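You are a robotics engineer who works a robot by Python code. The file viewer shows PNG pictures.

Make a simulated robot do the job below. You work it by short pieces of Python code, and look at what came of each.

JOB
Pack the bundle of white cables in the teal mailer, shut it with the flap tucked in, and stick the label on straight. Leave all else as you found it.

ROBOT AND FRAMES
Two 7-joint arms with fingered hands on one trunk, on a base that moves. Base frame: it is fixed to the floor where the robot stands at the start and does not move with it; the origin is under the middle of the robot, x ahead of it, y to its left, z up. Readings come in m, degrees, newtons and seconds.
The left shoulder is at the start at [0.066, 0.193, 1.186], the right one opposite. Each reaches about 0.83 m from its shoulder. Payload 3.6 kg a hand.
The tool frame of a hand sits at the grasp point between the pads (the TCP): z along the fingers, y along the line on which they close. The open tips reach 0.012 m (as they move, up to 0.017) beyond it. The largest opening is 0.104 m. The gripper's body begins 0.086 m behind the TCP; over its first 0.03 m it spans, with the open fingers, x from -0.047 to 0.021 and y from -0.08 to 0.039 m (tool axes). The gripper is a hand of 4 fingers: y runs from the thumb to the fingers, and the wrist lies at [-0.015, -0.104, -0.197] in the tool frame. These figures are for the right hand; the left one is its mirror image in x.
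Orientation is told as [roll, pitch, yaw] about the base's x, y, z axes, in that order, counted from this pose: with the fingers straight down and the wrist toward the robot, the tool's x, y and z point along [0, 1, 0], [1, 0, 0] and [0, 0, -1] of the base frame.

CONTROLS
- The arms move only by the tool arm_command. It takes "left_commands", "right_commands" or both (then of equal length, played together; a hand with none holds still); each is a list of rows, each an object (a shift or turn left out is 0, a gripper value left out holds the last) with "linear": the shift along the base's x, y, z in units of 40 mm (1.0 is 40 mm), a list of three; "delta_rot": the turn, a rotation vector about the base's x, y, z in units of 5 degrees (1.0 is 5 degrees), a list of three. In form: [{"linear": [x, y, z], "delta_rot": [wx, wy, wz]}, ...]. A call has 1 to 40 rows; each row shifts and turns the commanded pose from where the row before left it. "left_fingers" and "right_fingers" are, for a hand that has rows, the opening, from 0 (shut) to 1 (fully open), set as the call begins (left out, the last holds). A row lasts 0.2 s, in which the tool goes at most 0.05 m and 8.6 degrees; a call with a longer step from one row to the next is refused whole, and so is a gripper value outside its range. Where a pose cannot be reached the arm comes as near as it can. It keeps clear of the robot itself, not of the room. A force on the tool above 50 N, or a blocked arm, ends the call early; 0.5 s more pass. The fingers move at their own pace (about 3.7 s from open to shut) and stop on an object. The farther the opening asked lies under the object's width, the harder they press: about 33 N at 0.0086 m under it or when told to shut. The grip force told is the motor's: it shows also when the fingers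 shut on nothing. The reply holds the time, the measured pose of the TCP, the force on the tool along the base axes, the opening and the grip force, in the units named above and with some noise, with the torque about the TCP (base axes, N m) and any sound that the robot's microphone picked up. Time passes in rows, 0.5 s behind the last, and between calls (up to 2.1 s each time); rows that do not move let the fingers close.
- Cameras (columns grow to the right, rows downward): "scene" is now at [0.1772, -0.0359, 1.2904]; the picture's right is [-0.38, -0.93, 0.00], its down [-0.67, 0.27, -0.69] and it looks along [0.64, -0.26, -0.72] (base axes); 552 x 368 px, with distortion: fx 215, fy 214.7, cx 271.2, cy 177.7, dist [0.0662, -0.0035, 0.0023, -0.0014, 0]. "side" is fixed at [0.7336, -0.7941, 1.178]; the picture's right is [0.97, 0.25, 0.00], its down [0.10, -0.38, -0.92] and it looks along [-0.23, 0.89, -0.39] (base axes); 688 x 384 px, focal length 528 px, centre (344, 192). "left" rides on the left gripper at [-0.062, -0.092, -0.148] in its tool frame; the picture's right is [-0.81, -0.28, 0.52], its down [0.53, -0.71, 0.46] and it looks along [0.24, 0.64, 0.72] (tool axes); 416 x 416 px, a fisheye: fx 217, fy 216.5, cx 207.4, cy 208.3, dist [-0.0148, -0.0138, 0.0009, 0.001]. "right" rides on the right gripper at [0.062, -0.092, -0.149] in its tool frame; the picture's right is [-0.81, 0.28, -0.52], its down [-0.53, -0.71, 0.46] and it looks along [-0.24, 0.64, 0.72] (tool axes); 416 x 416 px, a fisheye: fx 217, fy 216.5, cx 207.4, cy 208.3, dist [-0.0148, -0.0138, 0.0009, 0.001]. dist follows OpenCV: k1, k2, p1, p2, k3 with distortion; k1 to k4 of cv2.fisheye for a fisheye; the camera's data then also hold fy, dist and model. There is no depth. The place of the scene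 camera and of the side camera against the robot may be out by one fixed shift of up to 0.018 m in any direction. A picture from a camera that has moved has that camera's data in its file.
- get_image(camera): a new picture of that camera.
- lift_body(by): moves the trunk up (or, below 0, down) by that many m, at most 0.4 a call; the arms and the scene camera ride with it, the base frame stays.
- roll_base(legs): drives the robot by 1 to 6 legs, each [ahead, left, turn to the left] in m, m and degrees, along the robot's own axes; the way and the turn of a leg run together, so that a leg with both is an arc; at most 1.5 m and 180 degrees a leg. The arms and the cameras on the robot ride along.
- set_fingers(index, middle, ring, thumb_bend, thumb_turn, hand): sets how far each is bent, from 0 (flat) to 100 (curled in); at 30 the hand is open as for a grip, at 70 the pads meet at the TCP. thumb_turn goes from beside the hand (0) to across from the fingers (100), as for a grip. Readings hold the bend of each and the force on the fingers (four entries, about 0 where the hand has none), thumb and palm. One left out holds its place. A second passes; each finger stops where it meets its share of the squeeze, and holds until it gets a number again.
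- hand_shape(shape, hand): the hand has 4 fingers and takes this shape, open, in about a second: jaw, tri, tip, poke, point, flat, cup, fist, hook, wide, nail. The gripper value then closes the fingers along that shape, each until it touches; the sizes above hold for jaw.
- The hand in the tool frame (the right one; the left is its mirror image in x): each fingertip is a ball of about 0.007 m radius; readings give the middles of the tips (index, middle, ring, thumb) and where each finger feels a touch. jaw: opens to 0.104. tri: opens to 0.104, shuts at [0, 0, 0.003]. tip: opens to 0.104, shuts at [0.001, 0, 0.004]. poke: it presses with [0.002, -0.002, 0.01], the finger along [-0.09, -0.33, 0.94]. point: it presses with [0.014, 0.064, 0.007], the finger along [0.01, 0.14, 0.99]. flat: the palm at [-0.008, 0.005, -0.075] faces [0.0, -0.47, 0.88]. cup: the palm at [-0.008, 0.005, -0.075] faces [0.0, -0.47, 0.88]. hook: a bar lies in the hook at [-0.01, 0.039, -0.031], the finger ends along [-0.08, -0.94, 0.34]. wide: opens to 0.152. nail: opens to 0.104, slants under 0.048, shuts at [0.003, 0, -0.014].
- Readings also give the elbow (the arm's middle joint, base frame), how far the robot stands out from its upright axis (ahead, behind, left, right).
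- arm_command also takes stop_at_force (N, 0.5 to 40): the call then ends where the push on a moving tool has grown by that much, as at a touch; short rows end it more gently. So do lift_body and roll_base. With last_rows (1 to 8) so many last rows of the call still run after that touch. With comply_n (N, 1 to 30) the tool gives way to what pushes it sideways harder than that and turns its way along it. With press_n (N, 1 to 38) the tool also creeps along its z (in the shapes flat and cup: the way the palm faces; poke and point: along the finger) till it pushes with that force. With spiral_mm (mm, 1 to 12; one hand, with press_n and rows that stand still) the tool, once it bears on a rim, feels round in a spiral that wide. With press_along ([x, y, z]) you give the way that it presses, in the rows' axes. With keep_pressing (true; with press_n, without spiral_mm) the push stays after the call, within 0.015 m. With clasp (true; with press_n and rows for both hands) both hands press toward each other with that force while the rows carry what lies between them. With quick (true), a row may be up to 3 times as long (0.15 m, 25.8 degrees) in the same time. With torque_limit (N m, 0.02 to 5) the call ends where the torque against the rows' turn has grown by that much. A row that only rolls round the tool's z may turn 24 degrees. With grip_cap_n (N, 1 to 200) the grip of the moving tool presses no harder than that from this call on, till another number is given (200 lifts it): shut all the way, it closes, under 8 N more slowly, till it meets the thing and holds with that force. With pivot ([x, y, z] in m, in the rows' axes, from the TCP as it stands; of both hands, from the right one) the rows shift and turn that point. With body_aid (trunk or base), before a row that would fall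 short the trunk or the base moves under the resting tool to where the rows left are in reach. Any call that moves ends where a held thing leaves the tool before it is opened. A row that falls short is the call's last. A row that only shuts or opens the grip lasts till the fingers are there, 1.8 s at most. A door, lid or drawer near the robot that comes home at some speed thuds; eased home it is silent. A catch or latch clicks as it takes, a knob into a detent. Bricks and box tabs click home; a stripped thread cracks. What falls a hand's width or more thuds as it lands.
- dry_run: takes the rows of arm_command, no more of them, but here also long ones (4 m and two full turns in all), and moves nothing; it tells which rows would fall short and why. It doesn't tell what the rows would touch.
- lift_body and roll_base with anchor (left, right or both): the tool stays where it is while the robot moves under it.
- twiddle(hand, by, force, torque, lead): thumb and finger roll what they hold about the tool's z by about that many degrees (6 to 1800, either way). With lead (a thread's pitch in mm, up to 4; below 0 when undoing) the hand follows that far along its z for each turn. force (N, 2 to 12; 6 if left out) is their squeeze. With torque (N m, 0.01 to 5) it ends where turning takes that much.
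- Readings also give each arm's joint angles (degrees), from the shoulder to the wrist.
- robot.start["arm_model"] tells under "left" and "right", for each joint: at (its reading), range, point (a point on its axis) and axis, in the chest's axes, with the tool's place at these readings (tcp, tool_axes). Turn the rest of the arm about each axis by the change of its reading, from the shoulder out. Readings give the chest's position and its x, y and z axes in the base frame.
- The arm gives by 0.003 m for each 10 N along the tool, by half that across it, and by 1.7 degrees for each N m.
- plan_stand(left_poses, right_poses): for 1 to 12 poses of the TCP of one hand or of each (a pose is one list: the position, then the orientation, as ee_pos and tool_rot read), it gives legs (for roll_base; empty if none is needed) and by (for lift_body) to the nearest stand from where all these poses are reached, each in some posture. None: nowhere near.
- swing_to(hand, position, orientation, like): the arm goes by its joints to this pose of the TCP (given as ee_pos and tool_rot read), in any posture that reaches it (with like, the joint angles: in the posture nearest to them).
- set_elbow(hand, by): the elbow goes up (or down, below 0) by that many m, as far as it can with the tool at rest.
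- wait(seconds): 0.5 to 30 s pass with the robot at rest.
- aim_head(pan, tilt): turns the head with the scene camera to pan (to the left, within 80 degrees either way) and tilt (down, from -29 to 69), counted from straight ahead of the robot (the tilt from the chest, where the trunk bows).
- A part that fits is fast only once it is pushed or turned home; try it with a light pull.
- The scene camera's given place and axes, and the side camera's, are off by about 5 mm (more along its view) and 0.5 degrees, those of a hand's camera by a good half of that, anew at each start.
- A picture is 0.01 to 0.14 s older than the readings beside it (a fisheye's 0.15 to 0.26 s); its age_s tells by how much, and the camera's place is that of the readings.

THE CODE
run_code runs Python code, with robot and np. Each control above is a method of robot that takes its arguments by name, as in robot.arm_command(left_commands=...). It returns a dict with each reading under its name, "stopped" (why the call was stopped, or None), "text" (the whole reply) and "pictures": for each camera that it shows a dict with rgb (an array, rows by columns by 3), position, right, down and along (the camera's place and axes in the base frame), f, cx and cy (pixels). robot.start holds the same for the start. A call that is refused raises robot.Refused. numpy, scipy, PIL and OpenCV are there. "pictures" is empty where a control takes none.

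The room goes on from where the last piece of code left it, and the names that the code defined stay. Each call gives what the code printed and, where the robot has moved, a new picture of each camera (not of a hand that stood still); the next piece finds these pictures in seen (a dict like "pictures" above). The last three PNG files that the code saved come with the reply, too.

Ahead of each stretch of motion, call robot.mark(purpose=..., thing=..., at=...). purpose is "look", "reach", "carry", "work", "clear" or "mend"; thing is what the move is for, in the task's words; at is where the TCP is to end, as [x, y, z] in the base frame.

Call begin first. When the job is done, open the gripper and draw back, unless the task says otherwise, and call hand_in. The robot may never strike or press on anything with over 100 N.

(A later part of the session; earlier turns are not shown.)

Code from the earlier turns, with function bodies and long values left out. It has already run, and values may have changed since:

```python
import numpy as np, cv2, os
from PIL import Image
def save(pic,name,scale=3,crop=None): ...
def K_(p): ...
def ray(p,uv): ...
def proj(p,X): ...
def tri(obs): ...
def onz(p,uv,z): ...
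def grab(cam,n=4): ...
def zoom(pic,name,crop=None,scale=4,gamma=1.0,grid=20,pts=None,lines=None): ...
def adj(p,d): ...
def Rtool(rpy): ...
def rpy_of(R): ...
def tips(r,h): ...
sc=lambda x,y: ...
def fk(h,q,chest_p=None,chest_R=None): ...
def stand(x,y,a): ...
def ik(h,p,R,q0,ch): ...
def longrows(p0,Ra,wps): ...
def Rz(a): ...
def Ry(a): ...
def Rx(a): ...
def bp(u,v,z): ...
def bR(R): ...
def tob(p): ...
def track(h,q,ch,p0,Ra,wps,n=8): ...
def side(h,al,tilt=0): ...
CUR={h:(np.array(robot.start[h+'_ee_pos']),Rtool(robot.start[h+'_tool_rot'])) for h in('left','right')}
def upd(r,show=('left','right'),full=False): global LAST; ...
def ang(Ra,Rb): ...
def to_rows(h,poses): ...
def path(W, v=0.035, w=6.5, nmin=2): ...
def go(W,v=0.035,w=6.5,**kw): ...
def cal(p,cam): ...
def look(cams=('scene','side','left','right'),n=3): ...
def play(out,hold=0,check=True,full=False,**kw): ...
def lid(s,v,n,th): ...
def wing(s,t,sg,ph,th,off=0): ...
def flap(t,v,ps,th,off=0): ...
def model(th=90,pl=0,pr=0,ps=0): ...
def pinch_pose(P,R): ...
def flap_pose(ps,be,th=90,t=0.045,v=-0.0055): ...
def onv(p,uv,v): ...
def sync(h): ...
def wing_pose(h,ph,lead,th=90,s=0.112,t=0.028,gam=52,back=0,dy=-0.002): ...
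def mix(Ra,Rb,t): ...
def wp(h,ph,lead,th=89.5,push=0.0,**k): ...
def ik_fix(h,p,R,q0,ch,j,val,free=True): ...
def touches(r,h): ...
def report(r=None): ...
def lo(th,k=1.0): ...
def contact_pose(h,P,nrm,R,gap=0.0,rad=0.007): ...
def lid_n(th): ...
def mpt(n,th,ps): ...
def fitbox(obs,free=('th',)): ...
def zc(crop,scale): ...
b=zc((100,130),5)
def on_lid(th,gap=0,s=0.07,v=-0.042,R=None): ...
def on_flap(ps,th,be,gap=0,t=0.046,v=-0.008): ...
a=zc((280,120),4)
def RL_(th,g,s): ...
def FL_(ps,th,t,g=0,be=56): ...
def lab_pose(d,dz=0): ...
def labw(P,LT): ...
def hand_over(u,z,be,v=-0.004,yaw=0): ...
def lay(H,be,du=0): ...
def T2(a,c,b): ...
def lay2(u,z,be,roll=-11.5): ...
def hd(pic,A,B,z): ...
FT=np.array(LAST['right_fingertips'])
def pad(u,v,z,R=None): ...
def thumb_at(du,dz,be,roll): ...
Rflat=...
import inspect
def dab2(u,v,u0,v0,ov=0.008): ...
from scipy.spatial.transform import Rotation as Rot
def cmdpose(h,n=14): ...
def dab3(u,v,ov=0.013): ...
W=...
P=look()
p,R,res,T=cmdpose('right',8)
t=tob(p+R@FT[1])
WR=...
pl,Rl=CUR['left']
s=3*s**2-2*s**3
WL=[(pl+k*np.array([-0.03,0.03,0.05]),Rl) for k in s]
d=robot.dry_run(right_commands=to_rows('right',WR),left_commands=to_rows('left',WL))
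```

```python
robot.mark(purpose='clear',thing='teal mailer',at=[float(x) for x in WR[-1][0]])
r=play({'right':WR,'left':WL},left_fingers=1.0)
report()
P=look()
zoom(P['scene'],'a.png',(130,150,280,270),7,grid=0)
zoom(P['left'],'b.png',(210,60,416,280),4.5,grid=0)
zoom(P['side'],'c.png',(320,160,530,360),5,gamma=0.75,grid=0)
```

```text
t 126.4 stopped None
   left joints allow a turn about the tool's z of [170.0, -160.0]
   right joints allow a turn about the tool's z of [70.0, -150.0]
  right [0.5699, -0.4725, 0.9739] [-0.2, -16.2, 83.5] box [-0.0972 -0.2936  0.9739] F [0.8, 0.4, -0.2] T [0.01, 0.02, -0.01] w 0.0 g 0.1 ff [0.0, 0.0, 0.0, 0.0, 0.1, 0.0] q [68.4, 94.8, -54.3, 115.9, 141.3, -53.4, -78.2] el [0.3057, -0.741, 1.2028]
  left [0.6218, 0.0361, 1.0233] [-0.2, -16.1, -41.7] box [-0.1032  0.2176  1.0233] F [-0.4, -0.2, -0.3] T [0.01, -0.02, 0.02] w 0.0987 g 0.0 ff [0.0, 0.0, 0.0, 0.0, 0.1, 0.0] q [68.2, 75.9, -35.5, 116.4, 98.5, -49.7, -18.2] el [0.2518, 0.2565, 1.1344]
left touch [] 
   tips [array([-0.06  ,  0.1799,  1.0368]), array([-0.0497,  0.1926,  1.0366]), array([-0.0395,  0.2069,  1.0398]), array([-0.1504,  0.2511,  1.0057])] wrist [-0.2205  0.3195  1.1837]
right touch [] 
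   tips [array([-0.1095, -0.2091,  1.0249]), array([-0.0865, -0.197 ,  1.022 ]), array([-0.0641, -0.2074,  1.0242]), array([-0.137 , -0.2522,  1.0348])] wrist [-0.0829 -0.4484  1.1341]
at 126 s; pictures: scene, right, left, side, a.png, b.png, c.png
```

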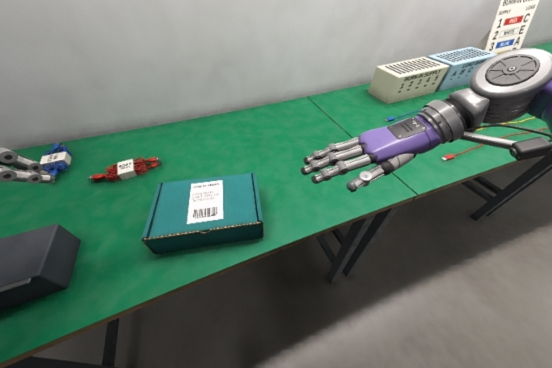

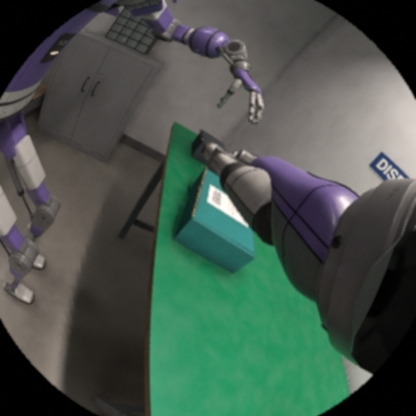

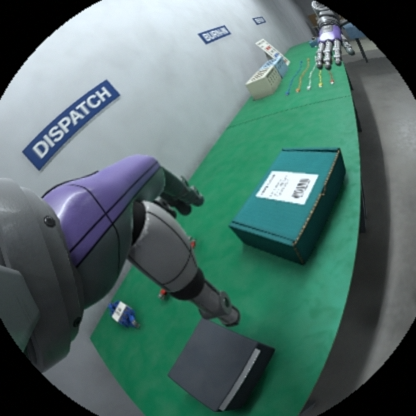

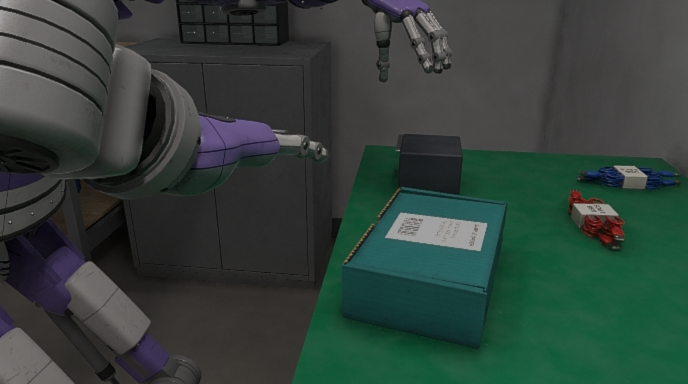

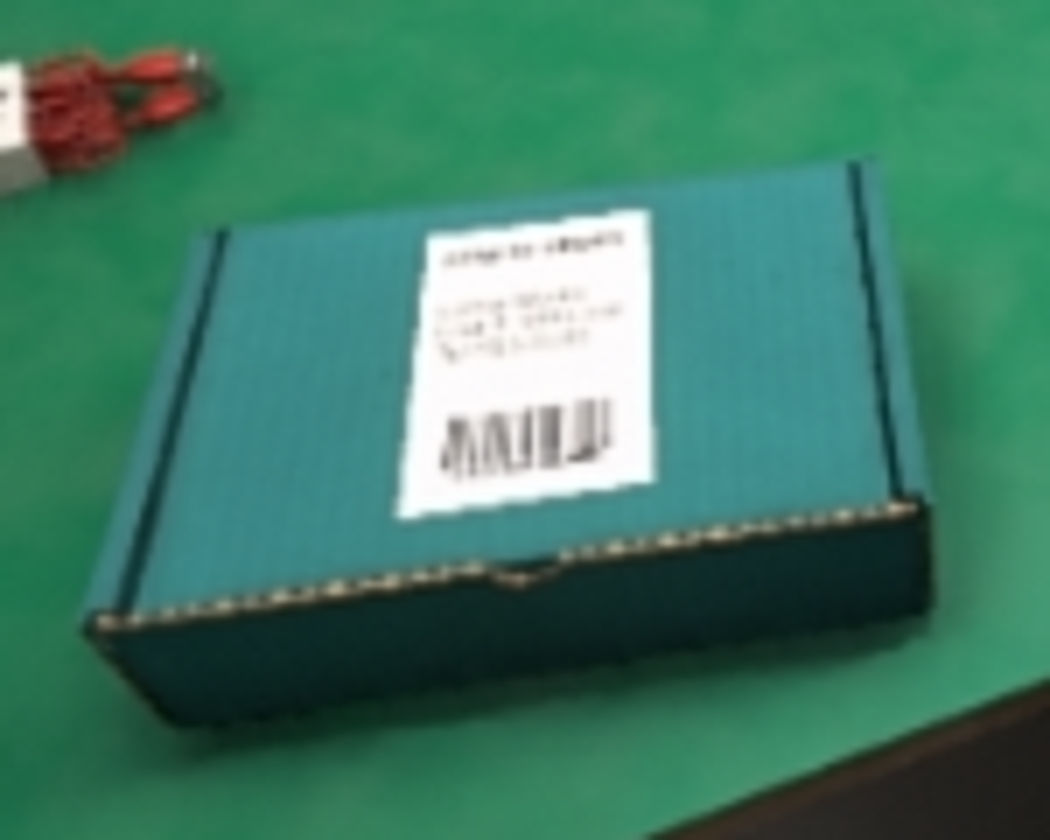

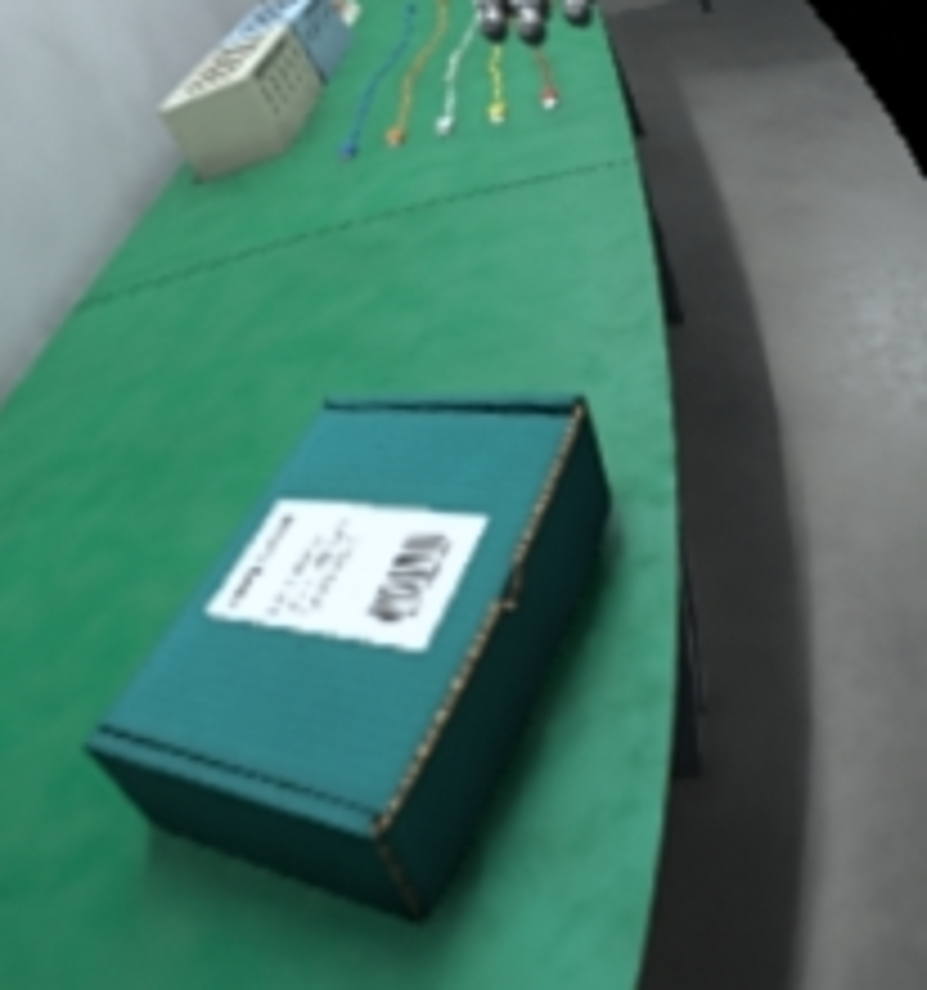

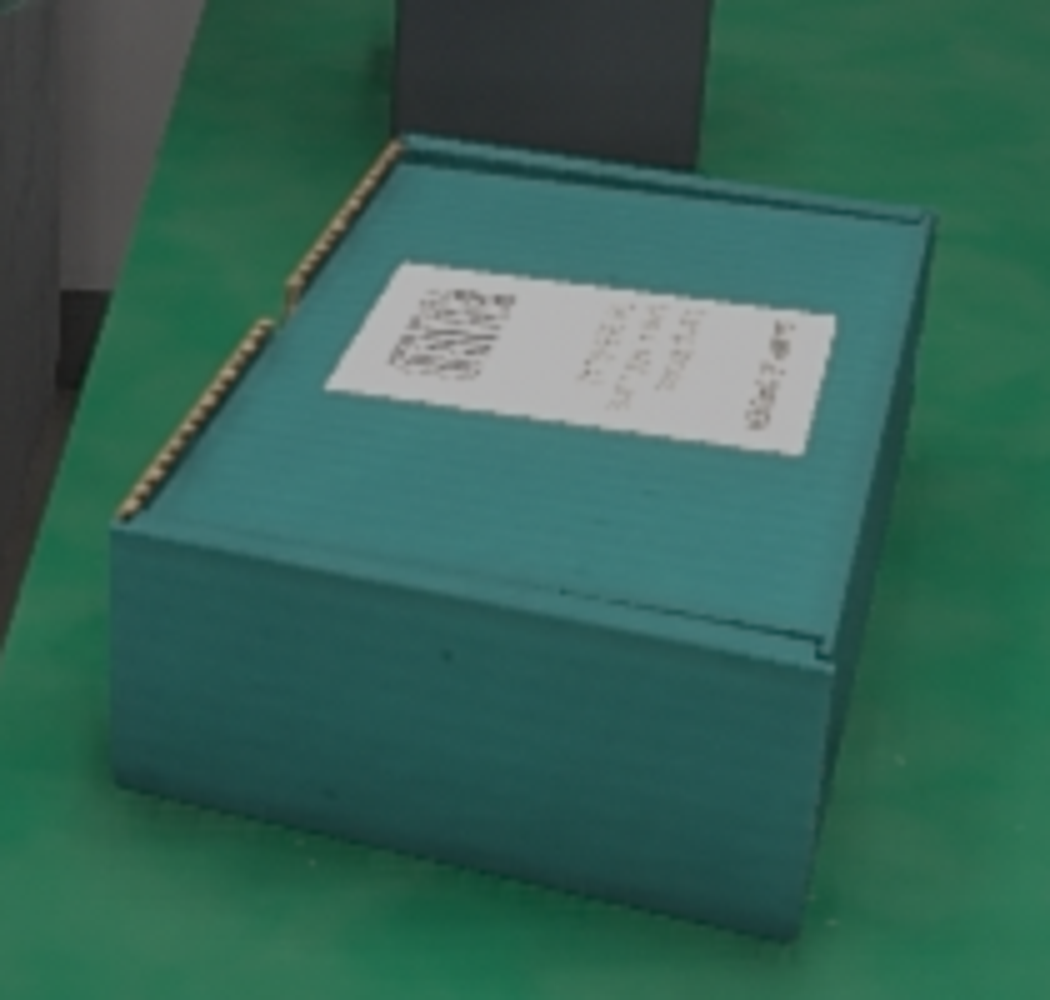

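```python
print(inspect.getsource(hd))
f=zc((130,150,280,270),7); S=P['scene']
for n,A,B in (('label left',(397,519),(429,237)),('label right',(655,481),(648,209)),('label near',(397,519),(655,481)),('label far',(429,237),(648,209)),('box left',(122,610),(224,232)),('box right',(899,495),(853,163)),('box front',(100,624),(915,507))):
    print('scene',n,hd(S,f(*A),f(*B),0.869))
f=zc((320,160,530,360),5); S=P['side']
for n,A,B in (('label left',(404,262),(837,317)),('label right',(324,388),(803,456)),('label near',(404,262),(324,388)),('label far',(837,317),(803,456)),('box left',(405,135),(936,212)),('box right',(113,524),(830,669)),('box front',(400,145),(122,515))):
    print('side',n,hd(S,f(*A),f(*B),0.869))
a=np.asarray(robot.start['pictures']['side']['rgb']); b=np.asarray(P['side']['rgb'])
im=np.vstack([a[110:384,290:688],b[110:384,290:688]]).astype(float)
Image.fromarray((255*(im/255)**0.75).astype(np.uint8)).resize((398*2,548*2),Image.BICUBIC).save('a.png')
```

```text
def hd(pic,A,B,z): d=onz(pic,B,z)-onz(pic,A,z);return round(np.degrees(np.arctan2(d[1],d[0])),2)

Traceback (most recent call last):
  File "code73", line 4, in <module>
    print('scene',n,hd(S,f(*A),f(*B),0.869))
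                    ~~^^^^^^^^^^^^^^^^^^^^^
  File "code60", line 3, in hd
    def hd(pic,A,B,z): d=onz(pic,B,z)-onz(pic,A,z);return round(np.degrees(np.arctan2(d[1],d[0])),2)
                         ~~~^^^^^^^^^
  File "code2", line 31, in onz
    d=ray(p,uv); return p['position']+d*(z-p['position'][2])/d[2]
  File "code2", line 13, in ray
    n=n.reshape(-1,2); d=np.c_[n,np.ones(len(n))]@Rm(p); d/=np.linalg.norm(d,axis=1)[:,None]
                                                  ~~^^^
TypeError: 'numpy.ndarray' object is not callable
at 126 s; pictures: none, as the robot has not moved
```

```python
def Rm(p): return np.array([p['right'],p['down'],p['along']],float)
f=zc((130,150,280,270),7); S=P['scene']
for n,A,B in (('label left',(397,519),(429,237)),('label right',(655,481),(648,209)),('label near',(397,519),(655,481)),('label far',(429,237),(648,209)),('box left',(122,610),(224,232)),('box right',(899,495),(853,163)),('box front',(100,624),(915,507))):
    print('scene',n,hd(S,f(*A),f(*B),0.869))
f=zc((320,160,530,360),5); S=P['side']
for n,A,B in (('label left',(404,262),(837,317)),('label right',(324,388),(803,456)),('label near',(404,262),(324,388)),('label far',(837,317),(803,456)),('box left',(405,135),(936,212)),('box right',(113,524),(830,669)),('box front',(400,145),(122,515))):
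    print('side',n,hd(S,f(*A),f(*B),0.869))
a=np.asarray(robot.start['pictures']['side']['rgb']); b=np.asarray(P['side']['rgb'])
im=np.vstack([a[110:384,290:688],b[110:384,290:688]]).astype(float)
Image.fromarray((255*(im/255)**0.75).astype(np.uint8)).resize((398*2,548*2),Image.BICUBIC).save('a.png')
```

```text
scene label left -4.82
scene label right -4.82
scene label near -95.71
scene label far -95.1
scene box left -5.76
scene box right -5.72
scene box front -96.39
side label left -2.24
side label right -2.36
side label near -95.63
side label far -95.17
side box left -6.7
side box right -6.59
side box front -96.49
at 126 s; pictures: a.png
```

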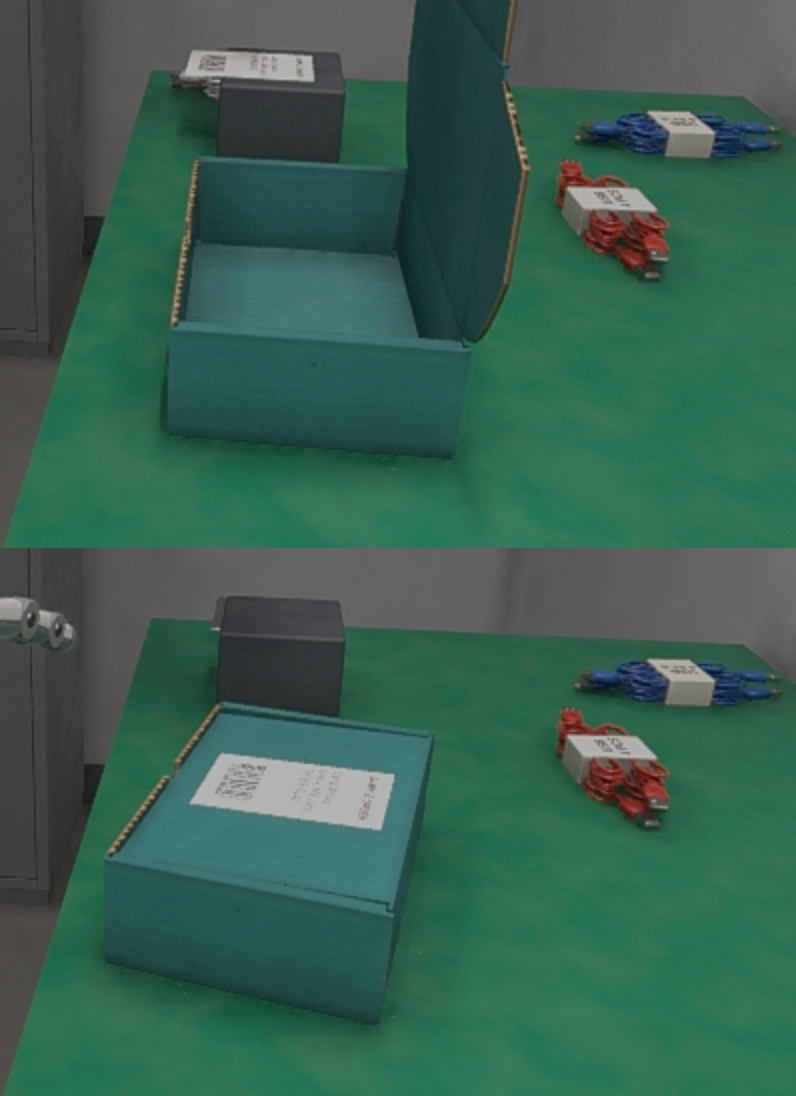

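Request:
hand_in()

```text
Handed in.
```

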